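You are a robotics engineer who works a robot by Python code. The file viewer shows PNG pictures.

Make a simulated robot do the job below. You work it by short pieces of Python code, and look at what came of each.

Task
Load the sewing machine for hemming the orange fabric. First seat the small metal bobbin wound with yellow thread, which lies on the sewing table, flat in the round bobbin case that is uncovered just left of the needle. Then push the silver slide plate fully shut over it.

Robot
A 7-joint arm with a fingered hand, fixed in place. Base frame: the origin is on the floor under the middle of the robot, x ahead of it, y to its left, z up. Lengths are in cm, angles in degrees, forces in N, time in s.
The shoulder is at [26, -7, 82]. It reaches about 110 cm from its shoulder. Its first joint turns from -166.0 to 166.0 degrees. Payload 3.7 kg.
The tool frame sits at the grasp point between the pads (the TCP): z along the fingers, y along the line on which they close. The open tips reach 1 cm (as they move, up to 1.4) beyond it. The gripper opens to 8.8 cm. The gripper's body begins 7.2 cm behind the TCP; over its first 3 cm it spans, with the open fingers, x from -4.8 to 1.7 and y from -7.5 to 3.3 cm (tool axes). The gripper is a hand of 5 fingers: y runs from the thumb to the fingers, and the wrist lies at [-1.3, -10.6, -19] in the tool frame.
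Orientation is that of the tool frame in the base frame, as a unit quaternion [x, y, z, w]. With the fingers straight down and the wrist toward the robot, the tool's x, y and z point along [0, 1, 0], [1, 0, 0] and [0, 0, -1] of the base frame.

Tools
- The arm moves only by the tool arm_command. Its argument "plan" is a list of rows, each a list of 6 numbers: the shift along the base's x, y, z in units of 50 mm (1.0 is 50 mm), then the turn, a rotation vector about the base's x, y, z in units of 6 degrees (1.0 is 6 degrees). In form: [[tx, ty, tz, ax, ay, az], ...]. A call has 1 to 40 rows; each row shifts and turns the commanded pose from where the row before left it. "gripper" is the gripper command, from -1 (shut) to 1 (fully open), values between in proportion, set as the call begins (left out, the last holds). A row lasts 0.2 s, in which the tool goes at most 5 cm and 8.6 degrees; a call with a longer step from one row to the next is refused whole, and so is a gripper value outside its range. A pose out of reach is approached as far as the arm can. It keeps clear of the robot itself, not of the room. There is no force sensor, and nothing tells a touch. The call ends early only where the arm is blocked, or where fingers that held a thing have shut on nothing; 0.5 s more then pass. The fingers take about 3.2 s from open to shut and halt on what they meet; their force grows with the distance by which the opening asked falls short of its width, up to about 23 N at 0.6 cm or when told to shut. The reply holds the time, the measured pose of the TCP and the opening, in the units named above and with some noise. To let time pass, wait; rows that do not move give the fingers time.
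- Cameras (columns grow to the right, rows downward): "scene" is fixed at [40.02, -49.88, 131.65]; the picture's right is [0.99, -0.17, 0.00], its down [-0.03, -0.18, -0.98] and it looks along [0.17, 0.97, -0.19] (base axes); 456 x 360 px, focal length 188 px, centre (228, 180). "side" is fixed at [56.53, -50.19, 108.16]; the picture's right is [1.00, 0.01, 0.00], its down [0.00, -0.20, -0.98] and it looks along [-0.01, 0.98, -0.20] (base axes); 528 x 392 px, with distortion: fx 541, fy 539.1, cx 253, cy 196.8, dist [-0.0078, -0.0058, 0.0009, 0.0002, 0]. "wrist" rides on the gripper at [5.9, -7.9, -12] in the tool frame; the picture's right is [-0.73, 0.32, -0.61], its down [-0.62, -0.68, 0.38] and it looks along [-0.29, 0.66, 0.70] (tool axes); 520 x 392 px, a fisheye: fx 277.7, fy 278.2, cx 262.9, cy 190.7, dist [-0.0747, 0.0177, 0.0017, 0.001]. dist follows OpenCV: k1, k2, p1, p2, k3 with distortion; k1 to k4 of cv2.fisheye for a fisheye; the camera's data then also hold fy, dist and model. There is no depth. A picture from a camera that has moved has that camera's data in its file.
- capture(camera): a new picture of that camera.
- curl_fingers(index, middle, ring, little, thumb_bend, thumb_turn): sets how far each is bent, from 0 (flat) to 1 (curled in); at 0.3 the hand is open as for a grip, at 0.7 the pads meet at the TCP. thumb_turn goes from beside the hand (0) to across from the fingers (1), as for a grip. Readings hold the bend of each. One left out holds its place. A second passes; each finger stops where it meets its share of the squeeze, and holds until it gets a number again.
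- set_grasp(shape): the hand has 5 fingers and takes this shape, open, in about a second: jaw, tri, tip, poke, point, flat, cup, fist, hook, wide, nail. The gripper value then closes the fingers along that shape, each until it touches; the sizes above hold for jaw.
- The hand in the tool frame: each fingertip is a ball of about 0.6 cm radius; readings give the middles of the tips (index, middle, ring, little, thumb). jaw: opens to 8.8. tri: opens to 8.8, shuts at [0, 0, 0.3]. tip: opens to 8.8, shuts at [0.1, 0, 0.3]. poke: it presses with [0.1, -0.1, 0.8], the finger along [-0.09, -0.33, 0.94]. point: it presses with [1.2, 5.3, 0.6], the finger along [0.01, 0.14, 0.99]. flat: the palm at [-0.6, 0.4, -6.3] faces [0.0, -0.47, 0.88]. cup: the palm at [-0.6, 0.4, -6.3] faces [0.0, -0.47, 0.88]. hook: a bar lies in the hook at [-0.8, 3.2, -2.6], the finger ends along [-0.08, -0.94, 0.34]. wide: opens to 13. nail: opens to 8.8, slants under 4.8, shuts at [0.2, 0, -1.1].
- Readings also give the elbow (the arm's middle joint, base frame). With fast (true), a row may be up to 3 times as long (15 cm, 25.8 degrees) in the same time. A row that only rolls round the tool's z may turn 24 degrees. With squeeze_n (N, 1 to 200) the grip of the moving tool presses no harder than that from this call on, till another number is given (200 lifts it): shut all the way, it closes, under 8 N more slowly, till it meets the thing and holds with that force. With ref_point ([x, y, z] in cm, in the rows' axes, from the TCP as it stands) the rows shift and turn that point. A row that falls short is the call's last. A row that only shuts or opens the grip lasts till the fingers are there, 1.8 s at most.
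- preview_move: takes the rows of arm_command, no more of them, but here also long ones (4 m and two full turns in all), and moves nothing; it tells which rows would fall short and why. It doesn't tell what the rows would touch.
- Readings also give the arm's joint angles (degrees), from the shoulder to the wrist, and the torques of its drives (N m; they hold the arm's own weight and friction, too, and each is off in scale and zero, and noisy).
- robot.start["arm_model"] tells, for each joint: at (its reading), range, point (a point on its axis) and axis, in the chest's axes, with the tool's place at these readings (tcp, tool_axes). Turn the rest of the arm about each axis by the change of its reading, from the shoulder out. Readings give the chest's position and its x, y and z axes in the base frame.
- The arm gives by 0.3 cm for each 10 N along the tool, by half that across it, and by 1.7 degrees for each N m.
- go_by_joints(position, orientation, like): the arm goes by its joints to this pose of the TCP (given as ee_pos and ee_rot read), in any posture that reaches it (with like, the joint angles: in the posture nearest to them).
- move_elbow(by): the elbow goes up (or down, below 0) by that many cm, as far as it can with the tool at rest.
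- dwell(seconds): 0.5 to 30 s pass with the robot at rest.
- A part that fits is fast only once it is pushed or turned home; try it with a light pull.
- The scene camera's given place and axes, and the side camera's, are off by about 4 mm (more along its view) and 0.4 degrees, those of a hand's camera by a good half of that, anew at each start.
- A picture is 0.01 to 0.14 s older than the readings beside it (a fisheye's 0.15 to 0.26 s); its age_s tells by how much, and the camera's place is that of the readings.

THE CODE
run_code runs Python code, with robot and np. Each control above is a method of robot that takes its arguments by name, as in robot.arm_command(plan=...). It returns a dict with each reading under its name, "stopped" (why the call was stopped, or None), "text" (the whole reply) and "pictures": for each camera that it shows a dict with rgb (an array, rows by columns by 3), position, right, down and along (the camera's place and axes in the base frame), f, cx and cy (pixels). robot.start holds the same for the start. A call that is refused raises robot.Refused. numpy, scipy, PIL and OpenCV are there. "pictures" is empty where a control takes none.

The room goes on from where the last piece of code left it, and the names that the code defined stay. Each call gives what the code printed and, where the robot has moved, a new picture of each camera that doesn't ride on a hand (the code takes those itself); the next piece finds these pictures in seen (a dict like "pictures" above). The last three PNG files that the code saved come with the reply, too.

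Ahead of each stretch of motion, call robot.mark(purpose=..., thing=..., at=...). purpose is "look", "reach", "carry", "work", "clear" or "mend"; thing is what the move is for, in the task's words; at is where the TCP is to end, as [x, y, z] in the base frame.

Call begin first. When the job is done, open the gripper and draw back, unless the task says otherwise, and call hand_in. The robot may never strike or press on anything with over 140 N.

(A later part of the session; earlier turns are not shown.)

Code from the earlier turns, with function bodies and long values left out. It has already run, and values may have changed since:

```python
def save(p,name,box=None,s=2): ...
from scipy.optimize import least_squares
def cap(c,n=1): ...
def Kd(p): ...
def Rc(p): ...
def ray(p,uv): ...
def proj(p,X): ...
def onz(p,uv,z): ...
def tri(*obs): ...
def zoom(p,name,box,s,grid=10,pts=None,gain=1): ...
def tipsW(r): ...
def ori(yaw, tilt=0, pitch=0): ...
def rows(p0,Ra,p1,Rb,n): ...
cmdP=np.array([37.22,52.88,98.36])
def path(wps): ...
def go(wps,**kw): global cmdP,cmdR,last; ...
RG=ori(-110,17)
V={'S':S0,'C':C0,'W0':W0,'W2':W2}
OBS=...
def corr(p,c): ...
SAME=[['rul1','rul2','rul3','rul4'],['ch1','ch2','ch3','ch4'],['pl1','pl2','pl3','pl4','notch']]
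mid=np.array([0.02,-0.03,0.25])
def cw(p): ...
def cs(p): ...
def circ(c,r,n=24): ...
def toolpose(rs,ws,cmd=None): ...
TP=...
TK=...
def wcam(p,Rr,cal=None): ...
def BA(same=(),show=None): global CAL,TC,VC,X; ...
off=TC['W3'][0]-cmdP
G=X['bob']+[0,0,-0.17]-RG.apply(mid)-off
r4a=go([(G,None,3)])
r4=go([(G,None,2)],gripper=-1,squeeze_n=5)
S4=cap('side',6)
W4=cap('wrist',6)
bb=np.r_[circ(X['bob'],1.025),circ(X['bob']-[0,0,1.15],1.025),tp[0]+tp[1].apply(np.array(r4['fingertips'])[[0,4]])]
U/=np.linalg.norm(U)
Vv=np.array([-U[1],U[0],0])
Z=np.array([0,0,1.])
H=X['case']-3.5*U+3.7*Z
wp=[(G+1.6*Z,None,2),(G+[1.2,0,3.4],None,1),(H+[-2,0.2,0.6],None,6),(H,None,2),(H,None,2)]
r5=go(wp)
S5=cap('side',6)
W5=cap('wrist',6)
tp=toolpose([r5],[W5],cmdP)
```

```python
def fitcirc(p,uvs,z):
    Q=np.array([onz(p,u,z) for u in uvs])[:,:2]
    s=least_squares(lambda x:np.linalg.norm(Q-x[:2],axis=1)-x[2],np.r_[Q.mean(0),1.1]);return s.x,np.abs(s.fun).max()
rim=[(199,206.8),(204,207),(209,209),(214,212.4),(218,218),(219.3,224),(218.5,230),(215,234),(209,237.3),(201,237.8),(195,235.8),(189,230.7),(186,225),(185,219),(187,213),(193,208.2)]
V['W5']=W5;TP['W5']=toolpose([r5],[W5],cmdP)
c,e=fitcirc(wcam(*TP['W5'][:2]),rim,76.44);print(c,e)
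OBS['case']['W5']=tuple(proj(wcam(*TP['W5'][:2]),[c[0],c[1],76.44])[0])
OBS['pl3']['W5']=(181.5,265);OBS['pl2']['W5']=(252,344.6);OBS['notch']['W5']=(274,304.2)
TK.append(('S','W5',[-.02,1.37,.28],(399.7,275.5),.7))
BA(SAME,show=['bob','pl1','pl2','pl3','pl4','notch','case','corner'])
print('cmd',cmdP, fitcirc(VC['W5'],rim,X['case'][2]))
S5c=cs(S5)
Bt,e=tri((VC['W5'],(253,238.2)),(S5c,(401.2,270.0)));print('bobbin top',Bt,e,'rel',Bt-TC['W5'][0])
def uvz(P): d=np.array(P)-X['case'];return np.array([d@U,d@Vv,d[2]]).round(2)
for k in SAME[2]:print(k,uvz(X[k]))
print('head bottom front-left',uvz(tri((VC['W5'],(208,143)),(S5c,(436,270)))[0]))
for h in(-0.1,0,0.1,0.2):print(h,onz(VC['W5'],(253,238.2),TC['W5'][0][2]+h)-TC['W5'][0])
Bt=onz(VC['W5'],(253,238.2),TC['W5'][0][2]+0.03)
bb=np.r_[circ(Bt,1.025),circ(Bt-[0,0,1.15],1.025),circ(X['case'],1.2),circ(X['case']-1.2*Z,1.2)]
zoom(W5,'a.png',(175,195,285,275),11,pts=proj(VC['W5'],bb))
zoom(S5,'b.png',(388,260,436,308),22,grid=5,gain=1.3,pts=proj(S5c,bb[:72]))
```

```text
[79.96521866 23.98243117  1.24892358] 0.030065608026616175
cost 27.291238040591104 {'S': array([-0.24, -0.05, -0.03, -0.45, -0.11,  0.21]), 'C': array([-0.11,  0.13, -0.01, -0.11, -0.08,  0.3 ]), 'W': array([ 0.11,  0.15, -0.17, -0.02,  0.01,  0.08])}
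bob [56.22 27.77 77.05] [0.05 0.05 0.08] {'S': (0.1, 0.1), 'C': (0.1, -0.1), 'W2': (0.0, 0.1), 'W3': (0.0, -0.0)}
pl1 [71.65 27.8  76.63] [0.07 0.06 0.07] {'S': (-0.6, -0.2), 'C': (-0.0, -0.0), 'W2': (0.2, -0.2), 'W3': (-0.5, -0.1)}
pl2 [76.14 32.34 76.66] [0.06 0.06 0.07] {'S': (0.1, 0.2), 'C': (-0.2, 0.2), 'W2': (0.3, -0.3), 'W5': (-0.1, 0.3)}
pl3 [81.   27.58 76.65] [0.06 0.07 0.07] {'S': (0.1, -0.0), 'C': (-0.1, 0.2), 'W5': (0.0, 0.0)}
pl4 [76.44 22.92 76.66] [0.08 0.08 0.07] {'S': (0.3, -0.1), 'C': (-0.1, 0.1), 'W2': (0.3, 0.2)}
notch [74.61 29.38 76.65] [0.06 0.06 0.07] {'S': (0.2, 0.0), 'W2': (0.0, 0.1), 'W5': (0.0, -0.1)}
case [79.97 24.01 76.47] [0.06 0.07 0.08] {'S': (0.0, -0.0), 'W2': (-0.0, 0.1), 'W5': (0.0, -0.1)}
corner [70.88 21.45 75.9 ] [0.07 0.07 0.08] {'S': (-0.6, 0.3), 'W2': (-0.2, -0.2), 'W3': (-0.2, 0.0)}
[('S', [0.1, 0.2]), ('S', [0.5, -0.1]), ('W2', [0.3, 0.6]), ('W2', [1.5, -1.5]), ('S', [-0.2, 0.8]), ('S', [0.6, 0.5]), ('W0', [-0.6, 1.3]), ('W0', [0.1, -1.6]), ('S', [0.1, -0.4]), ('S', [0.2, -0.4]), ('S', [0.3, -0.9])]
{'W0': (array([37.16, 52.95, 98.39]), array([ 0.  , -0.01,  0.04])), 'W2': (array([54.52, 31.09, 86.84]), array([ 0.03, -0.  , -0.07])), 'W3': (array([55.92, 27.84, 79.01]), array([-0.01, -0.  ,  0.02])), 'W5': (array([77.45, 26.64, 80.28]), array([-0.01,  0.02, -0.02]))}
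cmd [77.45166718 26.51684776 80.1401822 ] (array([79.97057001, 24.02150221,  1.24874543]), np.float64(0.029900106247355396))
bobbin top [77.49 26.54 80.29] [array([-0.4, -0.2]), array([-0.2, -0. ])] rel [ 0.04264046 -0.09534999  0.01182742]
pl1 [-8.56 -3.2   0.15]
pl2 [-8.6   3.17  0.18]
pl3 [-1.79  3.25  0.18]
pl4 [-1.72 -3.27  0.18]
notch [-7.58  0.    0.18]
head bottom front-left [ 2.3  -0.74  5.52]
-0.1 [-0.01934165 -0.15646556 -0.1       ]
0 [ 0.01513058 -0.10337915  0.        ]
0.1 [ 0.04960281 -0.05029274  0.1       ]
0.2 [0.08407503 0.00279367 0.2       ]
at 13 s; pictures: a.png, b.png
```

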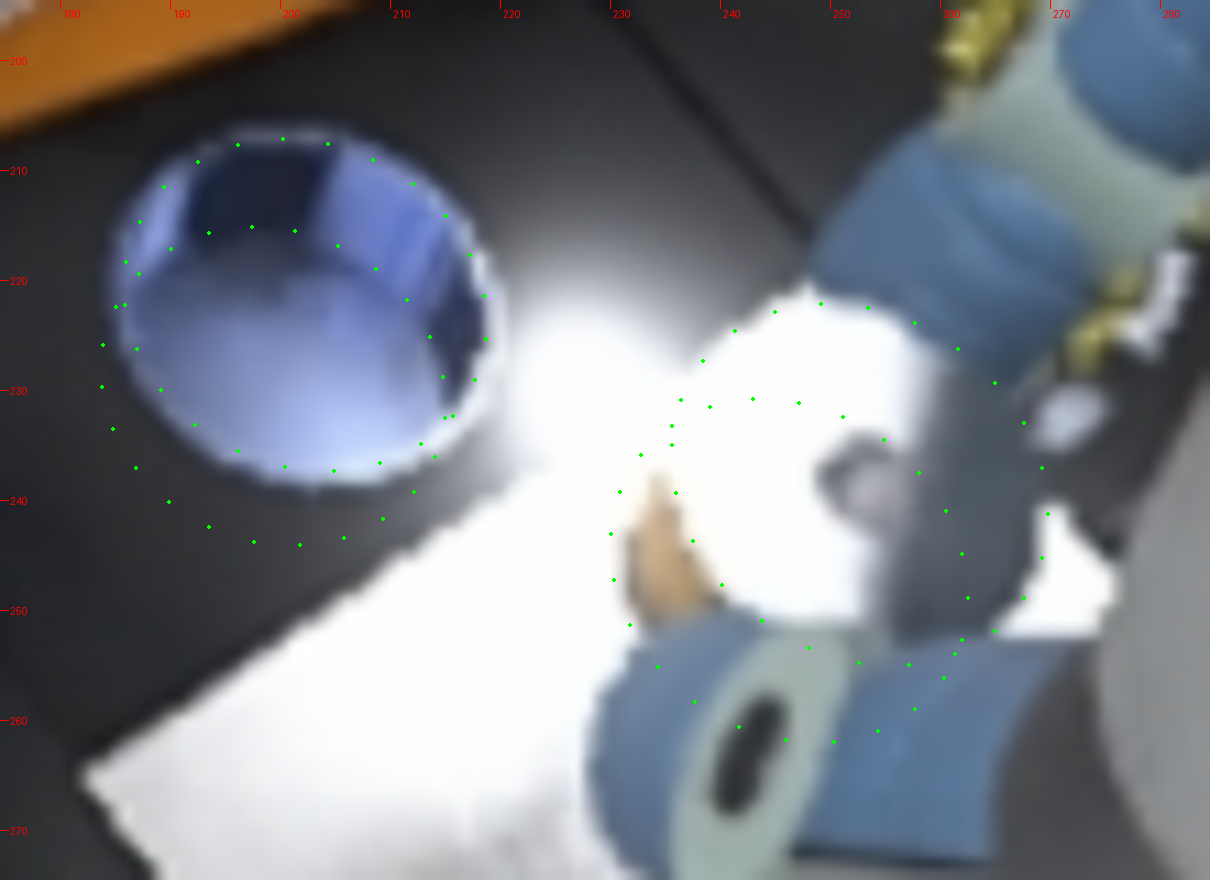

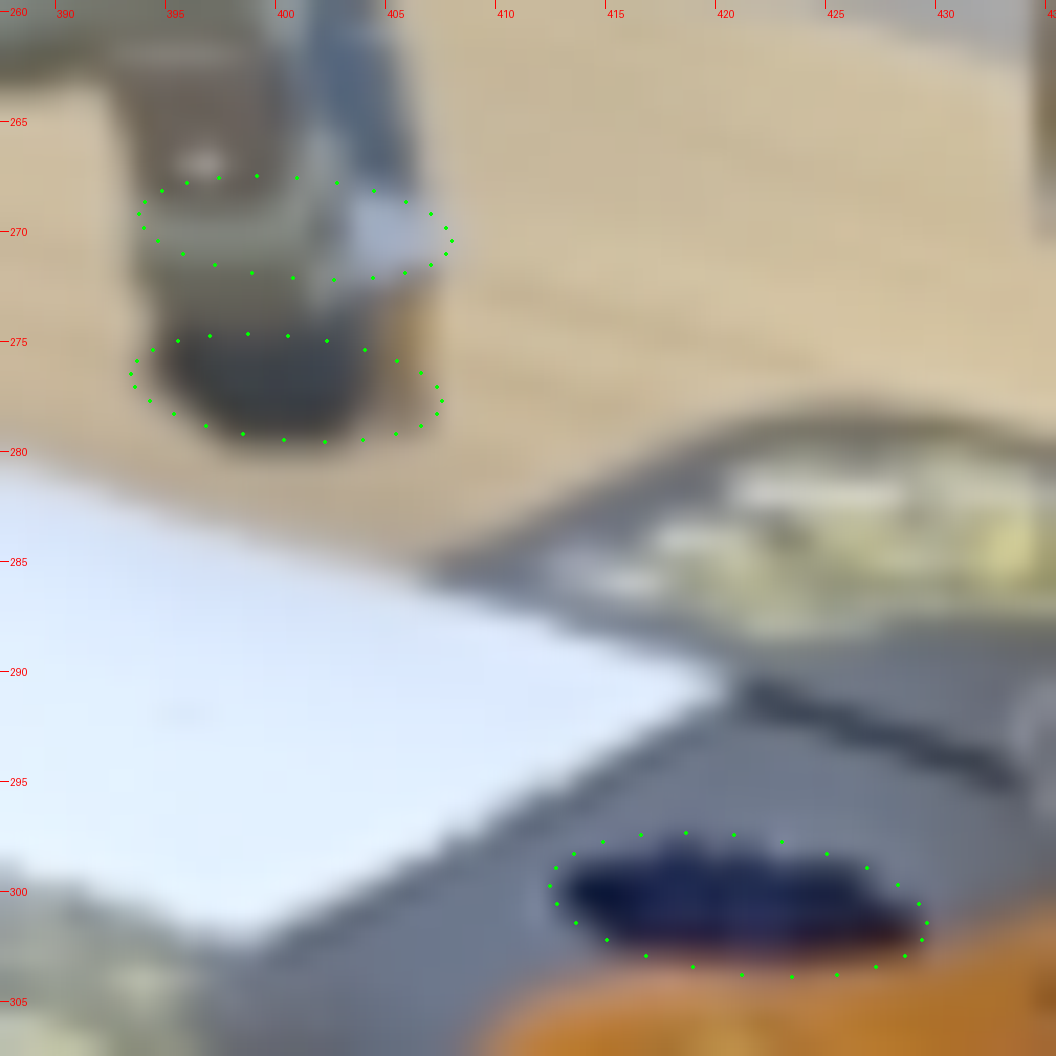

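```python
off=TC['W5'][0]-cmdP; rel=np.array([0.03,-0.09,0.03])
A=X['case']+(1.15+0.3)*Z-rel-off;print(A)
r6=go([(A+0.9*Z-0.3*U,None,3),(A,None,2),(A,None,2)])
S6=cap('side',6);W6=cap('wrist',6)
tp=toolpose([r6],[W6],cmdP+off);print(tp[0])
w6=wcam(*tp[:2])
save(W6,'c.png',s=2.5)
bb=np.r_[circ(tp[0]+rel,1.025),circ(X['case'],1.25),[X[k] for k in SAME[2]]]
zoom(W6,'a.png',(205,205,295,305),10,pts=proj(w6,bb))
zoom(S6,'b.png',(398,272,446,312),22,grid=5,gain=1.3,pts=proj(VC['S'],bb))
```

```text
[79.94314184 23.98635204 77.75569026]
stopped None t 14.0 pos [79.82, 24.01, 77.8] err [-0.12  0.02  0.04] roterr [ 0.03 -0.17  0.1 ] w 1.92
 tips [-0.02, 1.37, 0.28] [0.08, -1.35, 0.11] q [-73.2, 47.8, -52.7, 90.0, -0.1, 75.2, 141.2] tq [-1.03, -30.66, -7.48, -7.05, -0.53, 0.13, 0.06]
[79.8499317  24.04861458 77.82909038]
at 14 s; pictures: scene, side, c.png, a.png, b.png
```

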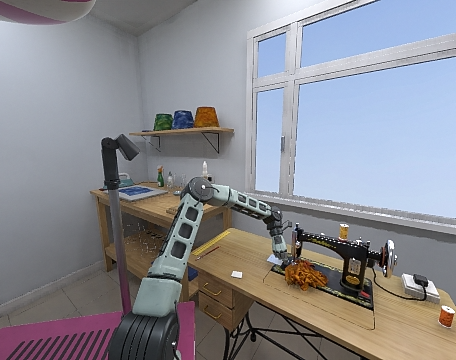

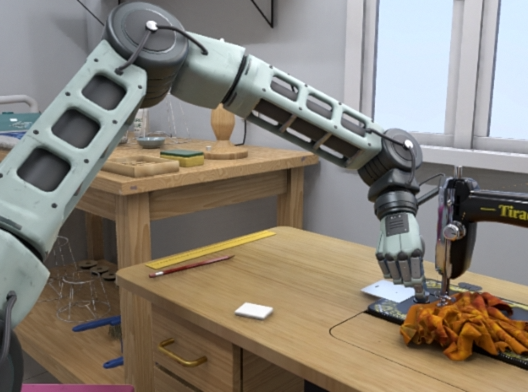

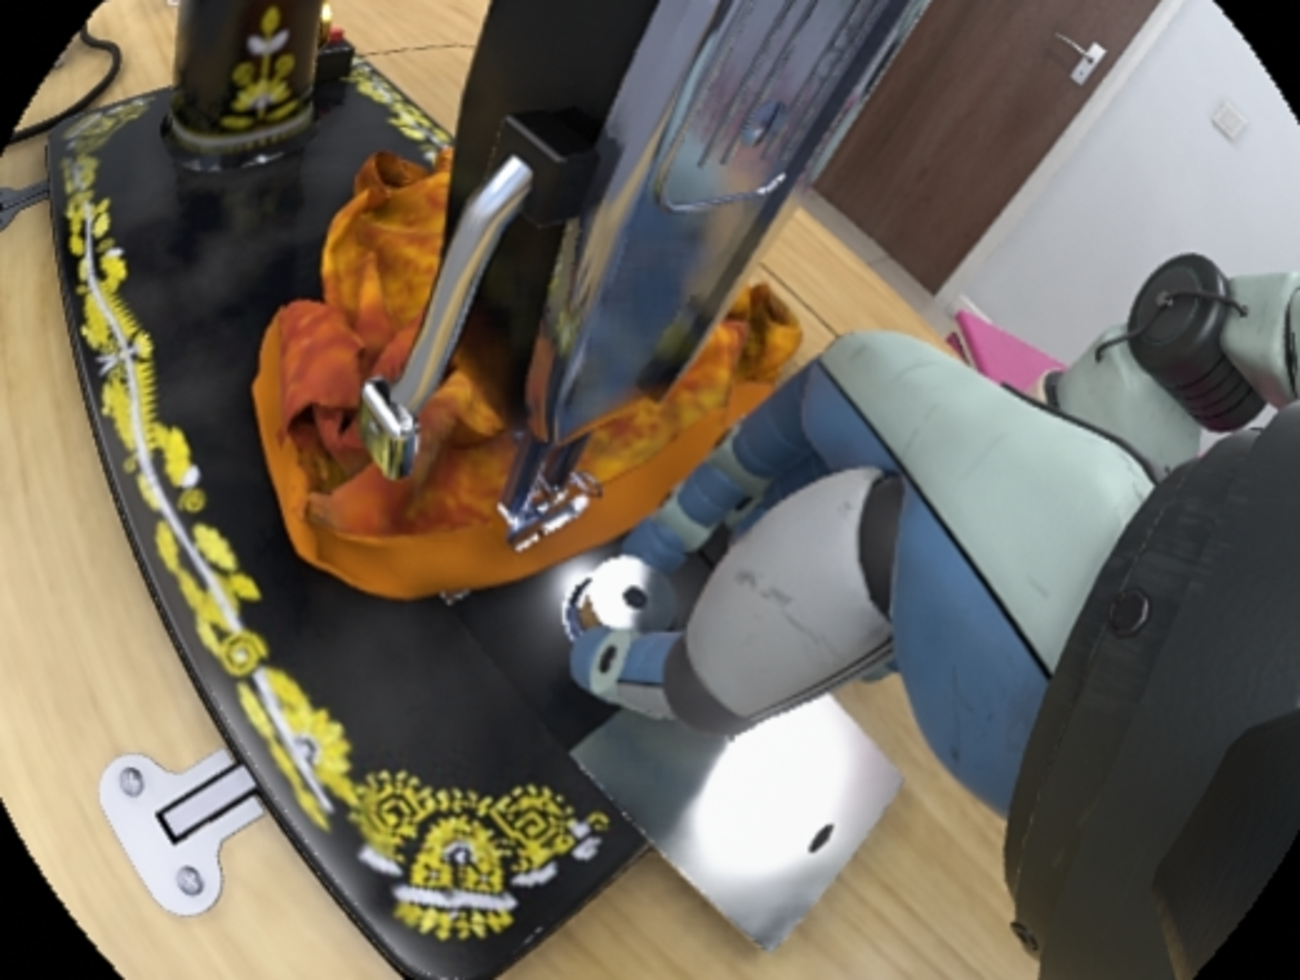

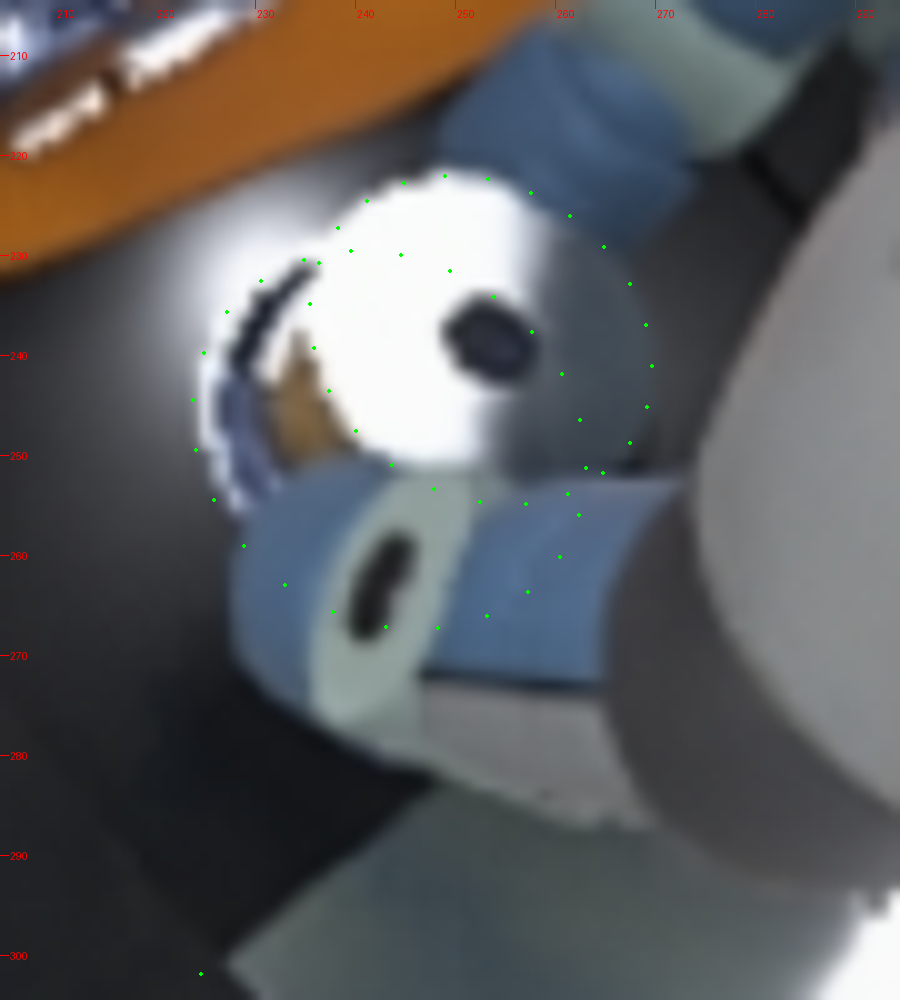

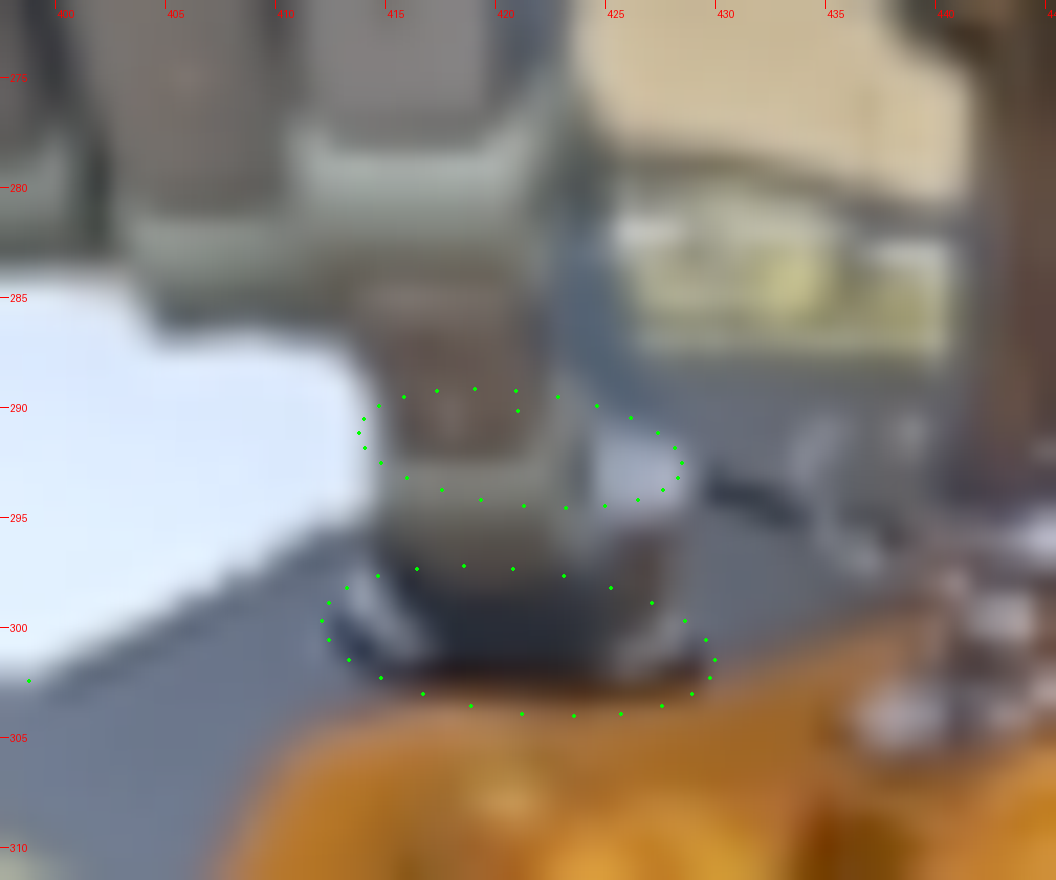

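```python
zoom(W6,'a.png',(215,270,375,392),7,pts=proj(w6,[X[k] for k in SAME[2]]))
zoom(W6,'b.png',(30,240,250,380),5)
zoom(W5,'c.png',(20,210,200,330),6)
```

```text
at 14 s; pictures: a.png, b.png, c.png
```

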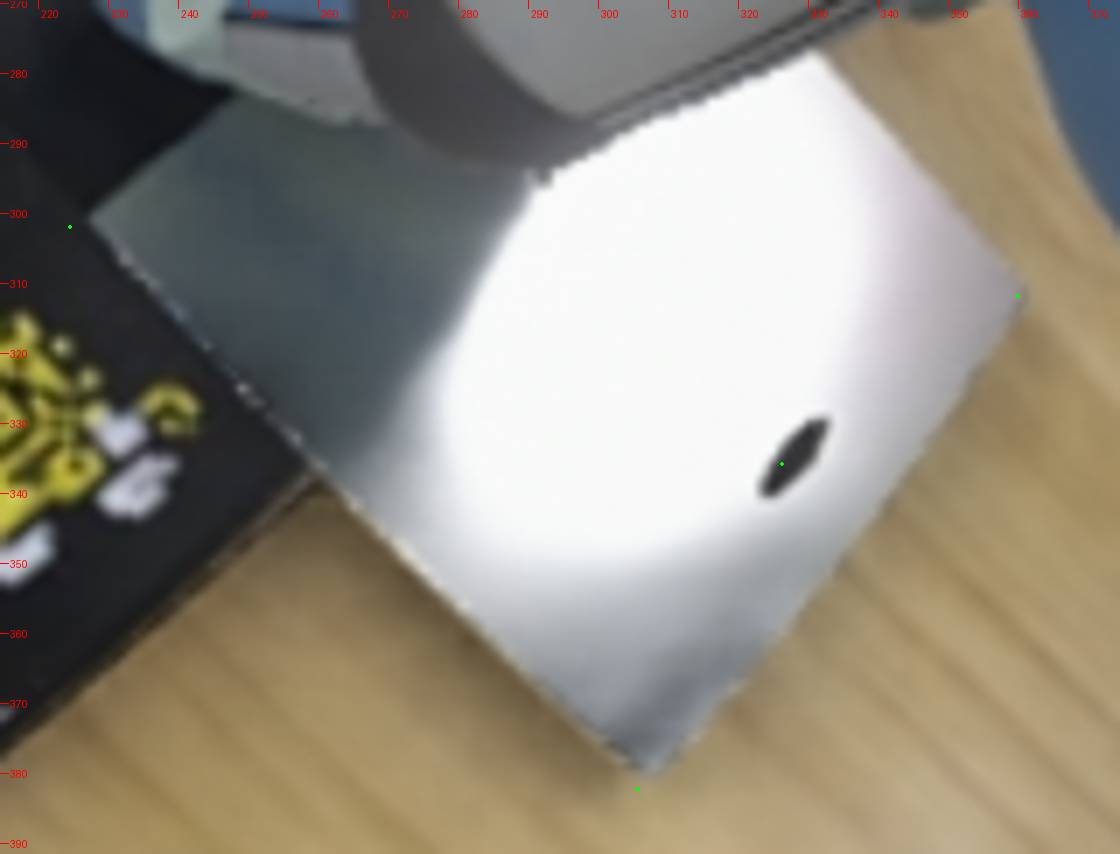

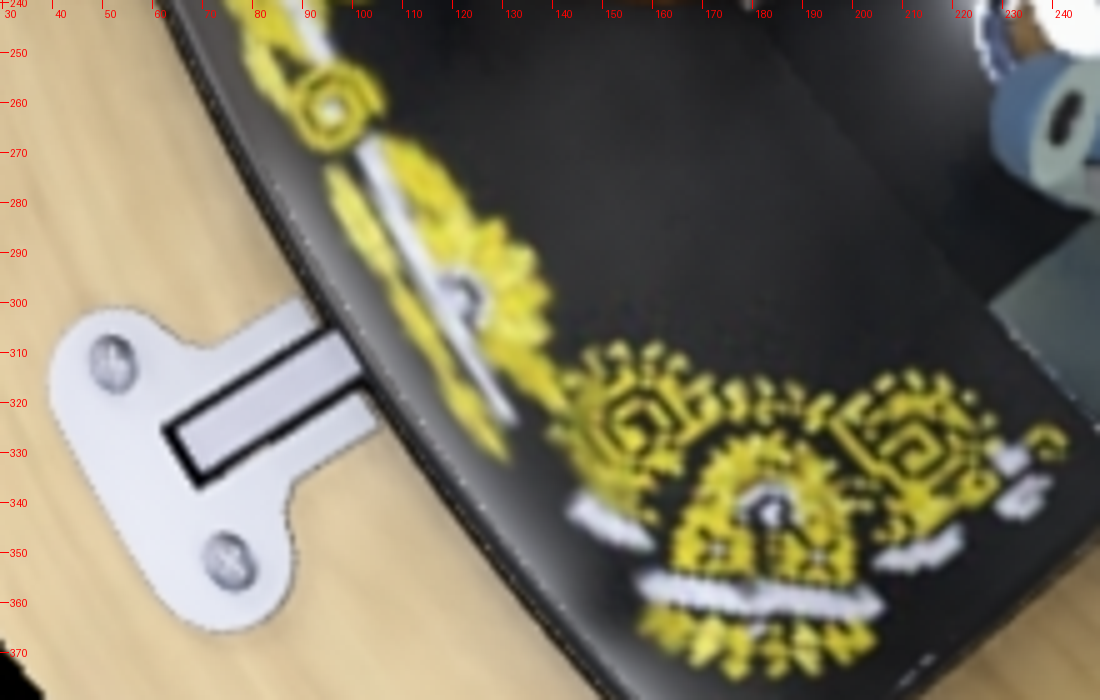

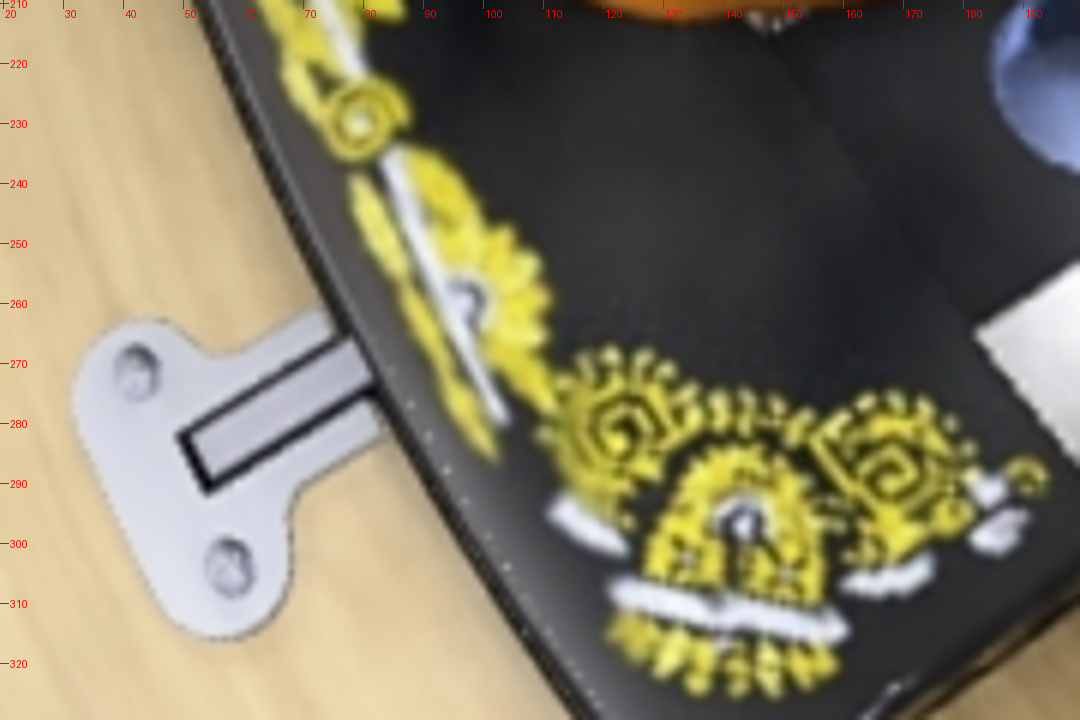

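```python
V['W6']=W6;TP['W6']=toolpose([r6],[W6],cmdP+off)
OBS['pl3']['W6']=(227,301);OBS['pl2']['W6']=(307.5,380.5);OBS['pl1']['W6']=(361.7,311.5);OBS['notch']['W6']=(328,335)
OBS['d1']={'W5':(79.3,229.6),'W6':(95.8,261.3)};OBS['d2']={'W5':(143.2,296.7),'W6':(183.7,341.5)};OBS['d3']={'W5':(184.1,290.6),'W6':(231.7,331.2)}
OBS['h1']={'W5':(42.2,271.2),'W6':(52.2,312.2)};OBS['h2']={'W5':(57.8,303.8),'W6':(75.7,351.8)}
SAME=SAME[:3]+[['d1','d2','d3','eye','notch'],['h1','h2']]
BA(SAME,show=['pl1','pl2','pl3','pl4','notch','case','corner','d1','d2','d3','h1','h2'])
print('cmd',cmdP)
Bt,e=tri((VC['W6'],(253.4,238.6)),(VC['S'],(421.6,292.3)));print('bobbin top',Bt,e,'rel',Bt-TC['W6'][0],'to case',Bt-X['case'])
bb=np.r_[circ(Bt,1.025),circ(Bt-1.15*Z,1.025),circ(X['case'],1.25)]
zoom(W6,'a.png',(215,212,280,272),16,grid=5,pts=proj(VC['W6'],bb))
```

```text
cost 31.300142040505428 {'S': array([-0.27, -0.03,  0.08, -0.44, -0.1 ,  0.2 ]), 'C': array([-0.12,  0.14,  0.06, -0.11, -0.07,  0.3 ]), 'W': array([ 0.1 ,  0.15, -0.16, -0.02,  0.04,  0.11])}
pl1 [71.61 27.81 76.67] [0.05 0.05 0.06] {'S': (-0.7, -0.4), 'C': (-0.1, -0.1), 'W2': (0.2, -0.1), 'W3': (-0.5, 0.0), 'W6': (-0.1, -0.2)}
pl2 [76.1  32.28 76.69] [0.05 0.06 0.06] {'S': (0.2, 0.3), 'C': (-0.2, 0.2), 'W2': (0.4, -0.6), 'W5': (0.0, 0.0), 'W6': (0.0, 0.5)}
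pl3 [80.95 27.54 76.69] [0.05 0.06 0.07] {'S': (0.0, -0.0), 'C': (-0.1, 0.2), 'W5': (0.3, 0.1), 'W6': (-0.2, -0.0)}
pl4 [76.4  22.91 76.69] [0.07 0.08 0.07] {'S': (0.3, -0.1), 'C': (-0.1, 0.1), 'W2': (0.3, 0.2)}
notch [74.58 29.36 76.68] [0.05 0.05 0.06] {'S': (0.2, -0.0), 'W2': (0.0, 0.1), 'W5': (0.1, 0.1), 'W6': (-0.1, -0.1)}
case [79.93 23.99 76.5 ] [0.06 0.07 0.08] {'S': (0.1, 0.0), 'W2': (-0.0, 0.0), 'W5': (0.0, -0.0)}
corner [70.85 21.45 75.92] [0.07 0.07 0.08] {'S': (-0.7, 0.3), 'W2': (-0.2, -0.2), 'W3': (-0.2, -0.0)}
d1 [88.41 26.89 76.68] [0.07 0.07 0.08] {'W5': (-0.0, -0.2), 'W6': (0.0, 0.2)}
d2 [83.1  30.15 76.68] [0.06 0.06 0.08] {'W5': (0.0, -0.2), 'W6': (-0.0, 0.2)}
d3 [80.61 29.24 76.68] [0.06 0.06 0.08] {'W5': (-0.0, 0.2), 'W6': (-0.0, -0.2)}
h1 [90.67 30.4  75.93] [0.12 0.07 0.22] {'W5': (-0.1, 0.1), 'W6': (0.1, -0.1)}
h2 [88.91 32.15 75.93] [0.1  0.07 0.21] {'W5': (-0.1, -0.0), 'W6': (0.1, -0.0)}
[('S', [0.1, 0.2]), ('S', [0.5, -0.1]), ('W2', [0.3, 0.6]), ('W2', [1.6, -1.4]), ('S', [-0.2, 0.8]), ('S', [0.5, 0.4]), ('W0', [-0.6, 1.3]), ('W0', [0.2, -1.5]), ('S', [0.1, -0.3]), ('S', [0.2, -0.3]), ('S', [0.3, -0.8])]
{'W0': (array([37.16, 52.95, 98.39]), array([ 0.01, -0.01,  0.04])), 'W2': (array([54.52, 31.09, 86.84]), array([ 0.03, -0.  , -0.07])), 'W3': (array([55.92, 27.84, 79.01]), array([-0.01, -0.  ,  0.03])), 'W5': (array([77.41, 26.61, 80.3 ]), array([-0.05, -0.  ,  0.01])), 'W6': (array([79.89, 24.08, 77.8 ]), array([ 0.04,  0.03, -0.03]))}
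cmd [79.94314184 23.98635204 77.75569026]
bobbin top [79.91 23.99 77.8 ] [array([-0.3, -0.1]), array([-0.1, -0. ])] rel [ 0.01652511 -0.08886304  0.00408606] to case [-0.0165992  -0.00202013  1.29532968]
at 14 s; pictures: a.png
```

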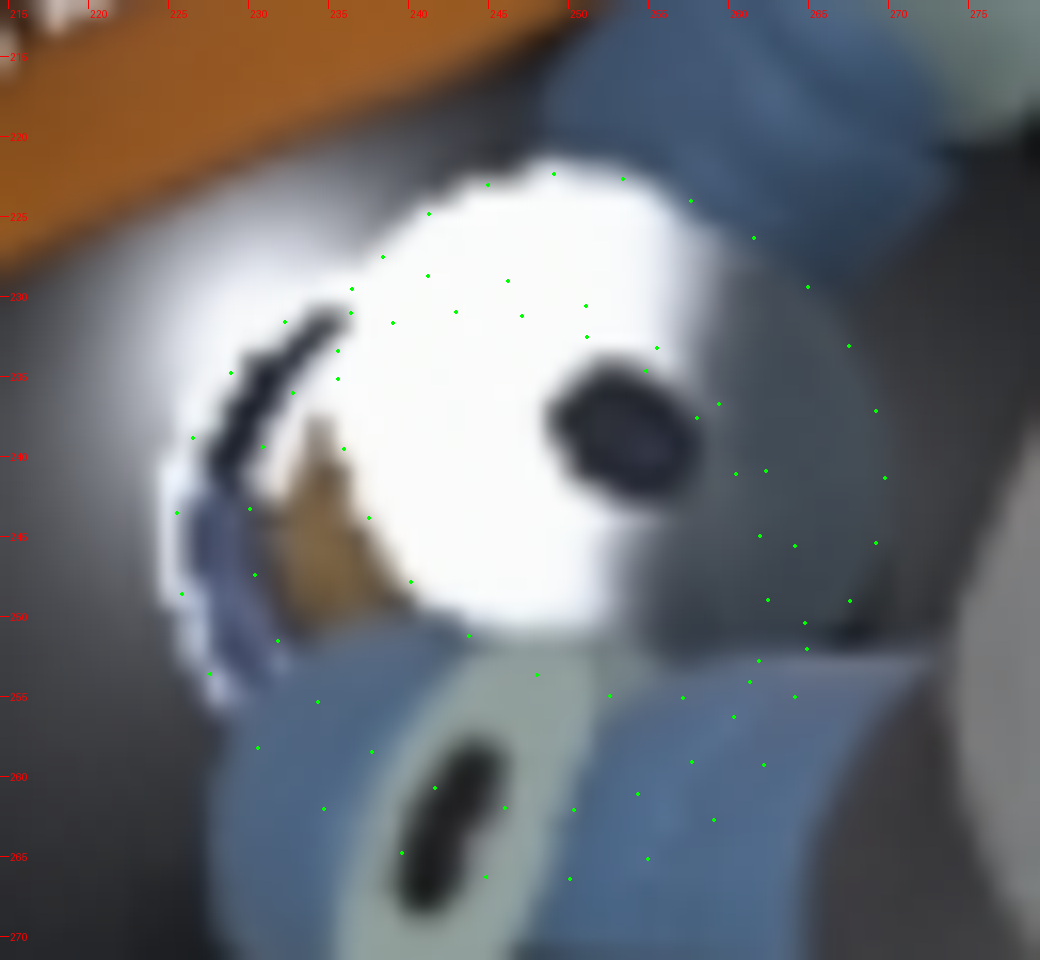

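```python
D=cmdP+[0.02,0,-0.36]
robot.mark(purpose='carry',thing='small metal bobbin wound with yellow thread',at=D.round(2).tolist())
r7a=go([(D,None,2)])
W7a=cap('wrist',3)
robot.mark(purpose='clear',thing='small metal bobbin wound with yellow thread',at=D.round(2).tolist())
r7=go([(D,None,3)],gripper=-0.36)
S7=cap('side',6);W7=cap('wrist',6)
tp=toolpose([r7a,r7],[W7,W7a]);print(tp[0]);w7=wcam(*tp[:2])
zoom(W7a,'c.png',(205,205,295,295),10)
zoom(W7,'a.png',(205,205,295,295),10,pts=proj(w7,np.r_[circ(X['case'],1.25),[X['case']]]))
zoom(S7,'b.png',(398,272,446,312),22,grid=5,gain=1.3)
```

```text
stopped None t 14.7 pos [79.96, 24.0, 77.61] err [-0.    0.01  0.21] roterr [ 0.03 -0.17  0.1 ] w 1.91
 tips [-0.02, 1.37, 0.28] [0.08, -1.35, 0.11] q [-73.1, 47.9, -52.7, 90.1, 0.0, 74.9, 141.2] tq [-0.25, -29.21, -6.75, -6.47, -0.25, 0.02, 0.0]
stopped None t 16.1 pos [79.96, 23.98, 77.59] err [-0.   -0.01  0.19] roterr [ 0.03 -0.17  0.1 ] w 2.9
 tips [-0.01, 1.91, 0.32] [-0.04, -1.92, 0.19] q [-73.1, 47.9, -52.7, 90.1, 0.0, 74.9, 141.2] tq [-1.07, -29.7, -6.61, -6.58, -0.29, -0.03, -0.02]
[79.95573698 24.00266306 77.62525738]
at 16 s; pictures: scene, side, c.png, a.png, b.png
```

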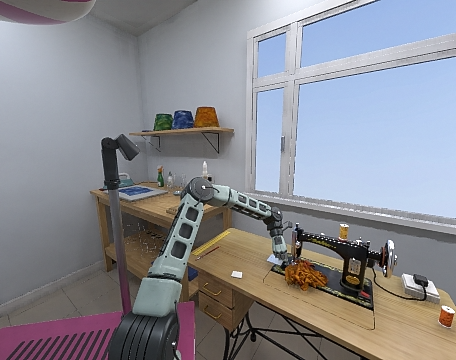

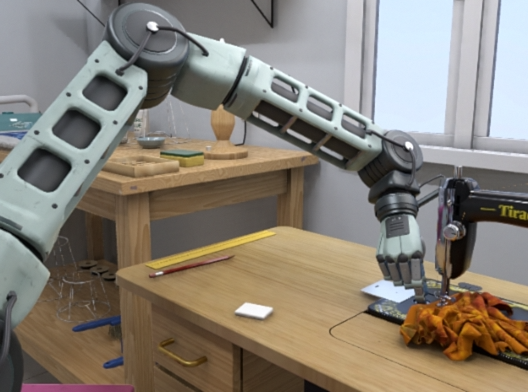

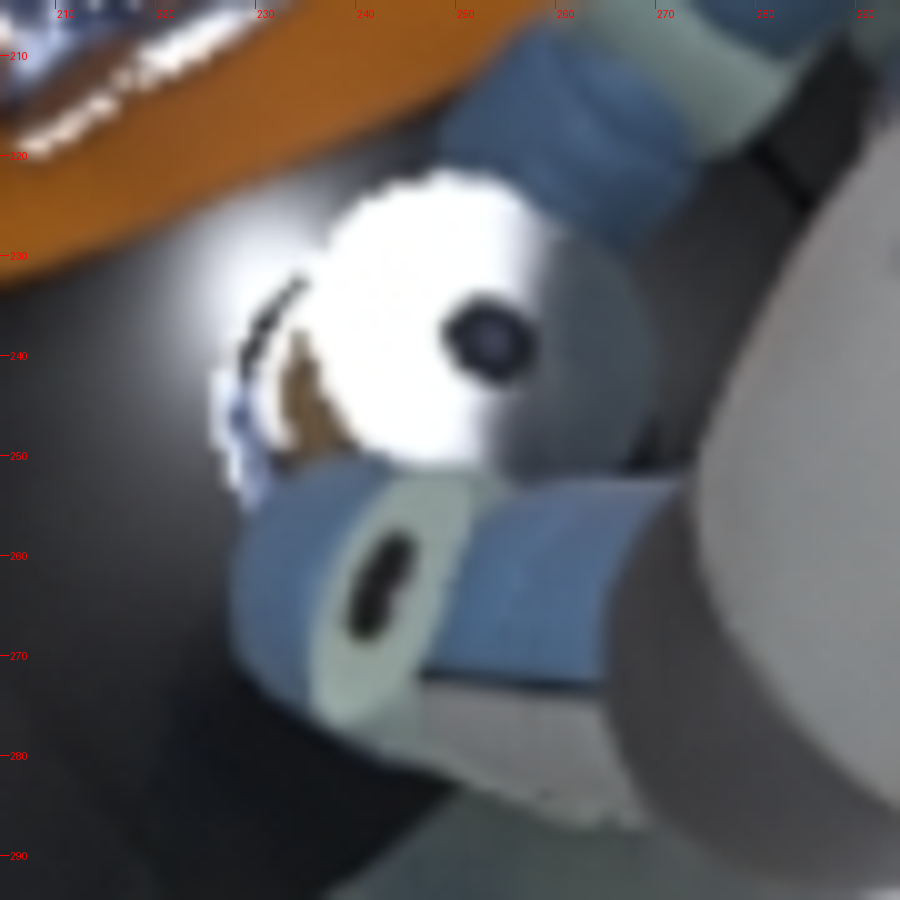

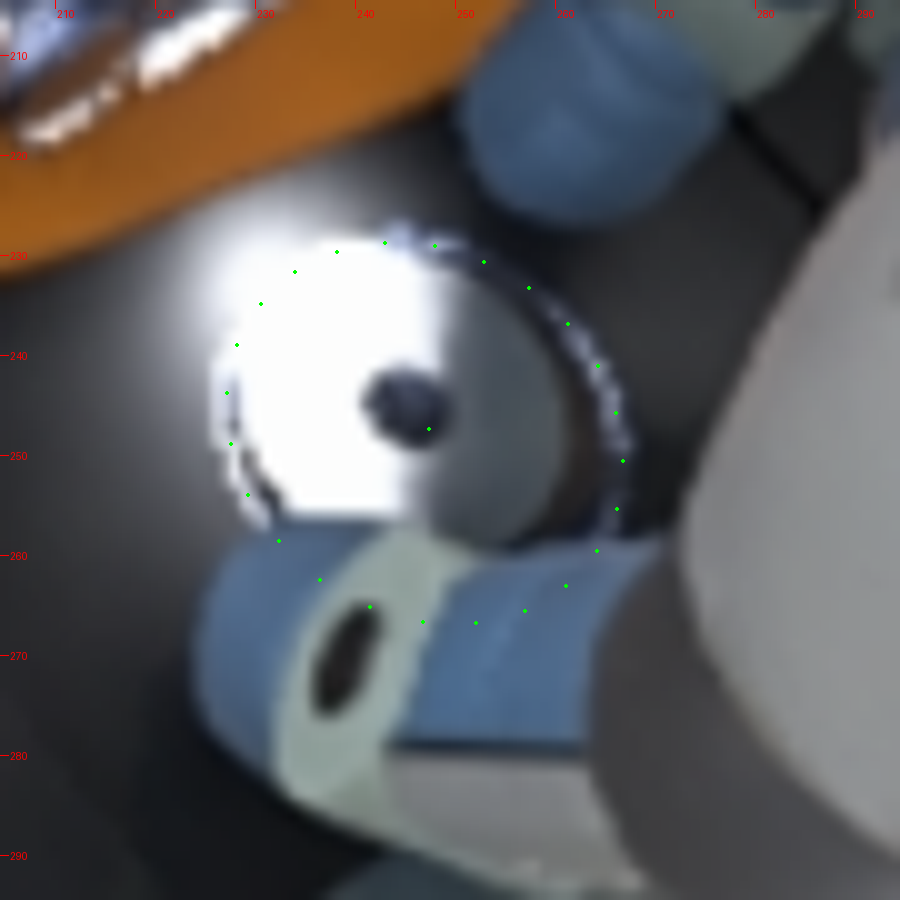

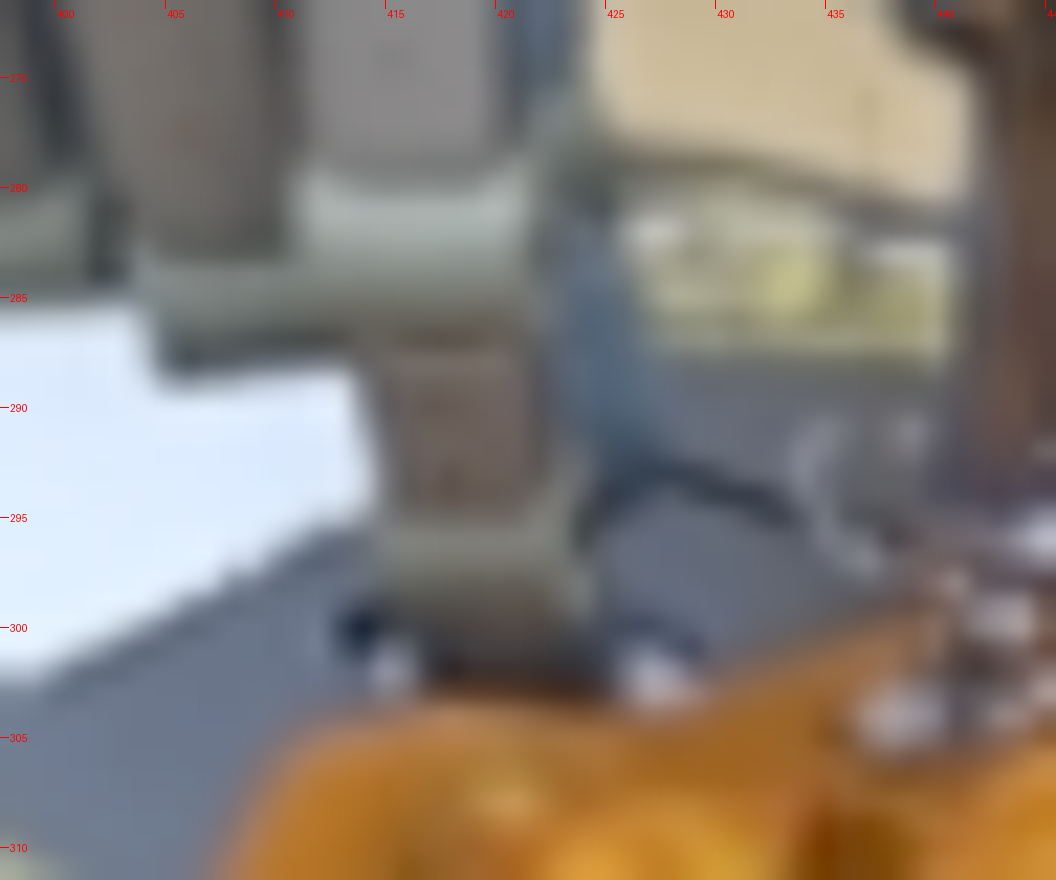

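```python
Cc=X['case'].copy()
def P3(u,v,z): return np.r_[(Cc+u*U+v*Vv)[:2],z]
ir=RG.apply(r7['fingertips'][0])
Pp=P3(-9.9,0,76.78)-ir
robot.mark(purpose='reach',thing='silver slide plate',at=Pp.round(2).tolist())
r8=go([(D+1.4*Z-0.2*U,None,2),(Pp+1.7*Z+0.5*U,None,4),(Pp+0.8*Z,None,1),(Pp,None,2),(Pp,None,2)])
S8=cap('side',8);W8=cap('wrist',6)
tp=toolpose([r8],[W8]);print(tp[0]);w8=wcam(*tp[:2])
save(W8,'c.png',s=2.5)
cu=proj(w8,X['case'])[0].astype(int);print(cu)
zoom(W8,'a.png',(cu[0]-35,cu[1]-30,cu[0]+35,cu[1]+30),15,grid=5,pts=proj(w8,np.r_[circ(X['case'],1.25),[X['case']]]))
zoom(S8,'b.png',(350,262,440,312),14,grid=5,gain=1.3,pts=proj(VC['S'],[X['case'],tp[0]+tp[1].apply(r8['fingertips'][0])]))
```

```text
stopped None t 18.4 pos [73.52, 32.95, 77.2] err [0.02 0.13 0.11] roterr [-0.08 -0.15  0.08] w 2.84
 tips [0.0, 1.95, 0.32] [-0.03, -2.08, 0.29] q [-80.2, 49.3, -51.0, 86.6, 2.8, 81.6, 148.0] tq [-0.63, -31.03, -7.1, -7.36, -0.47, 0.13, 0.0]
[73.51067626 32.94046799 77.23105243]
[173 118]
at 18 s; pictures: scene, side, c.png, a.png, b.png
```

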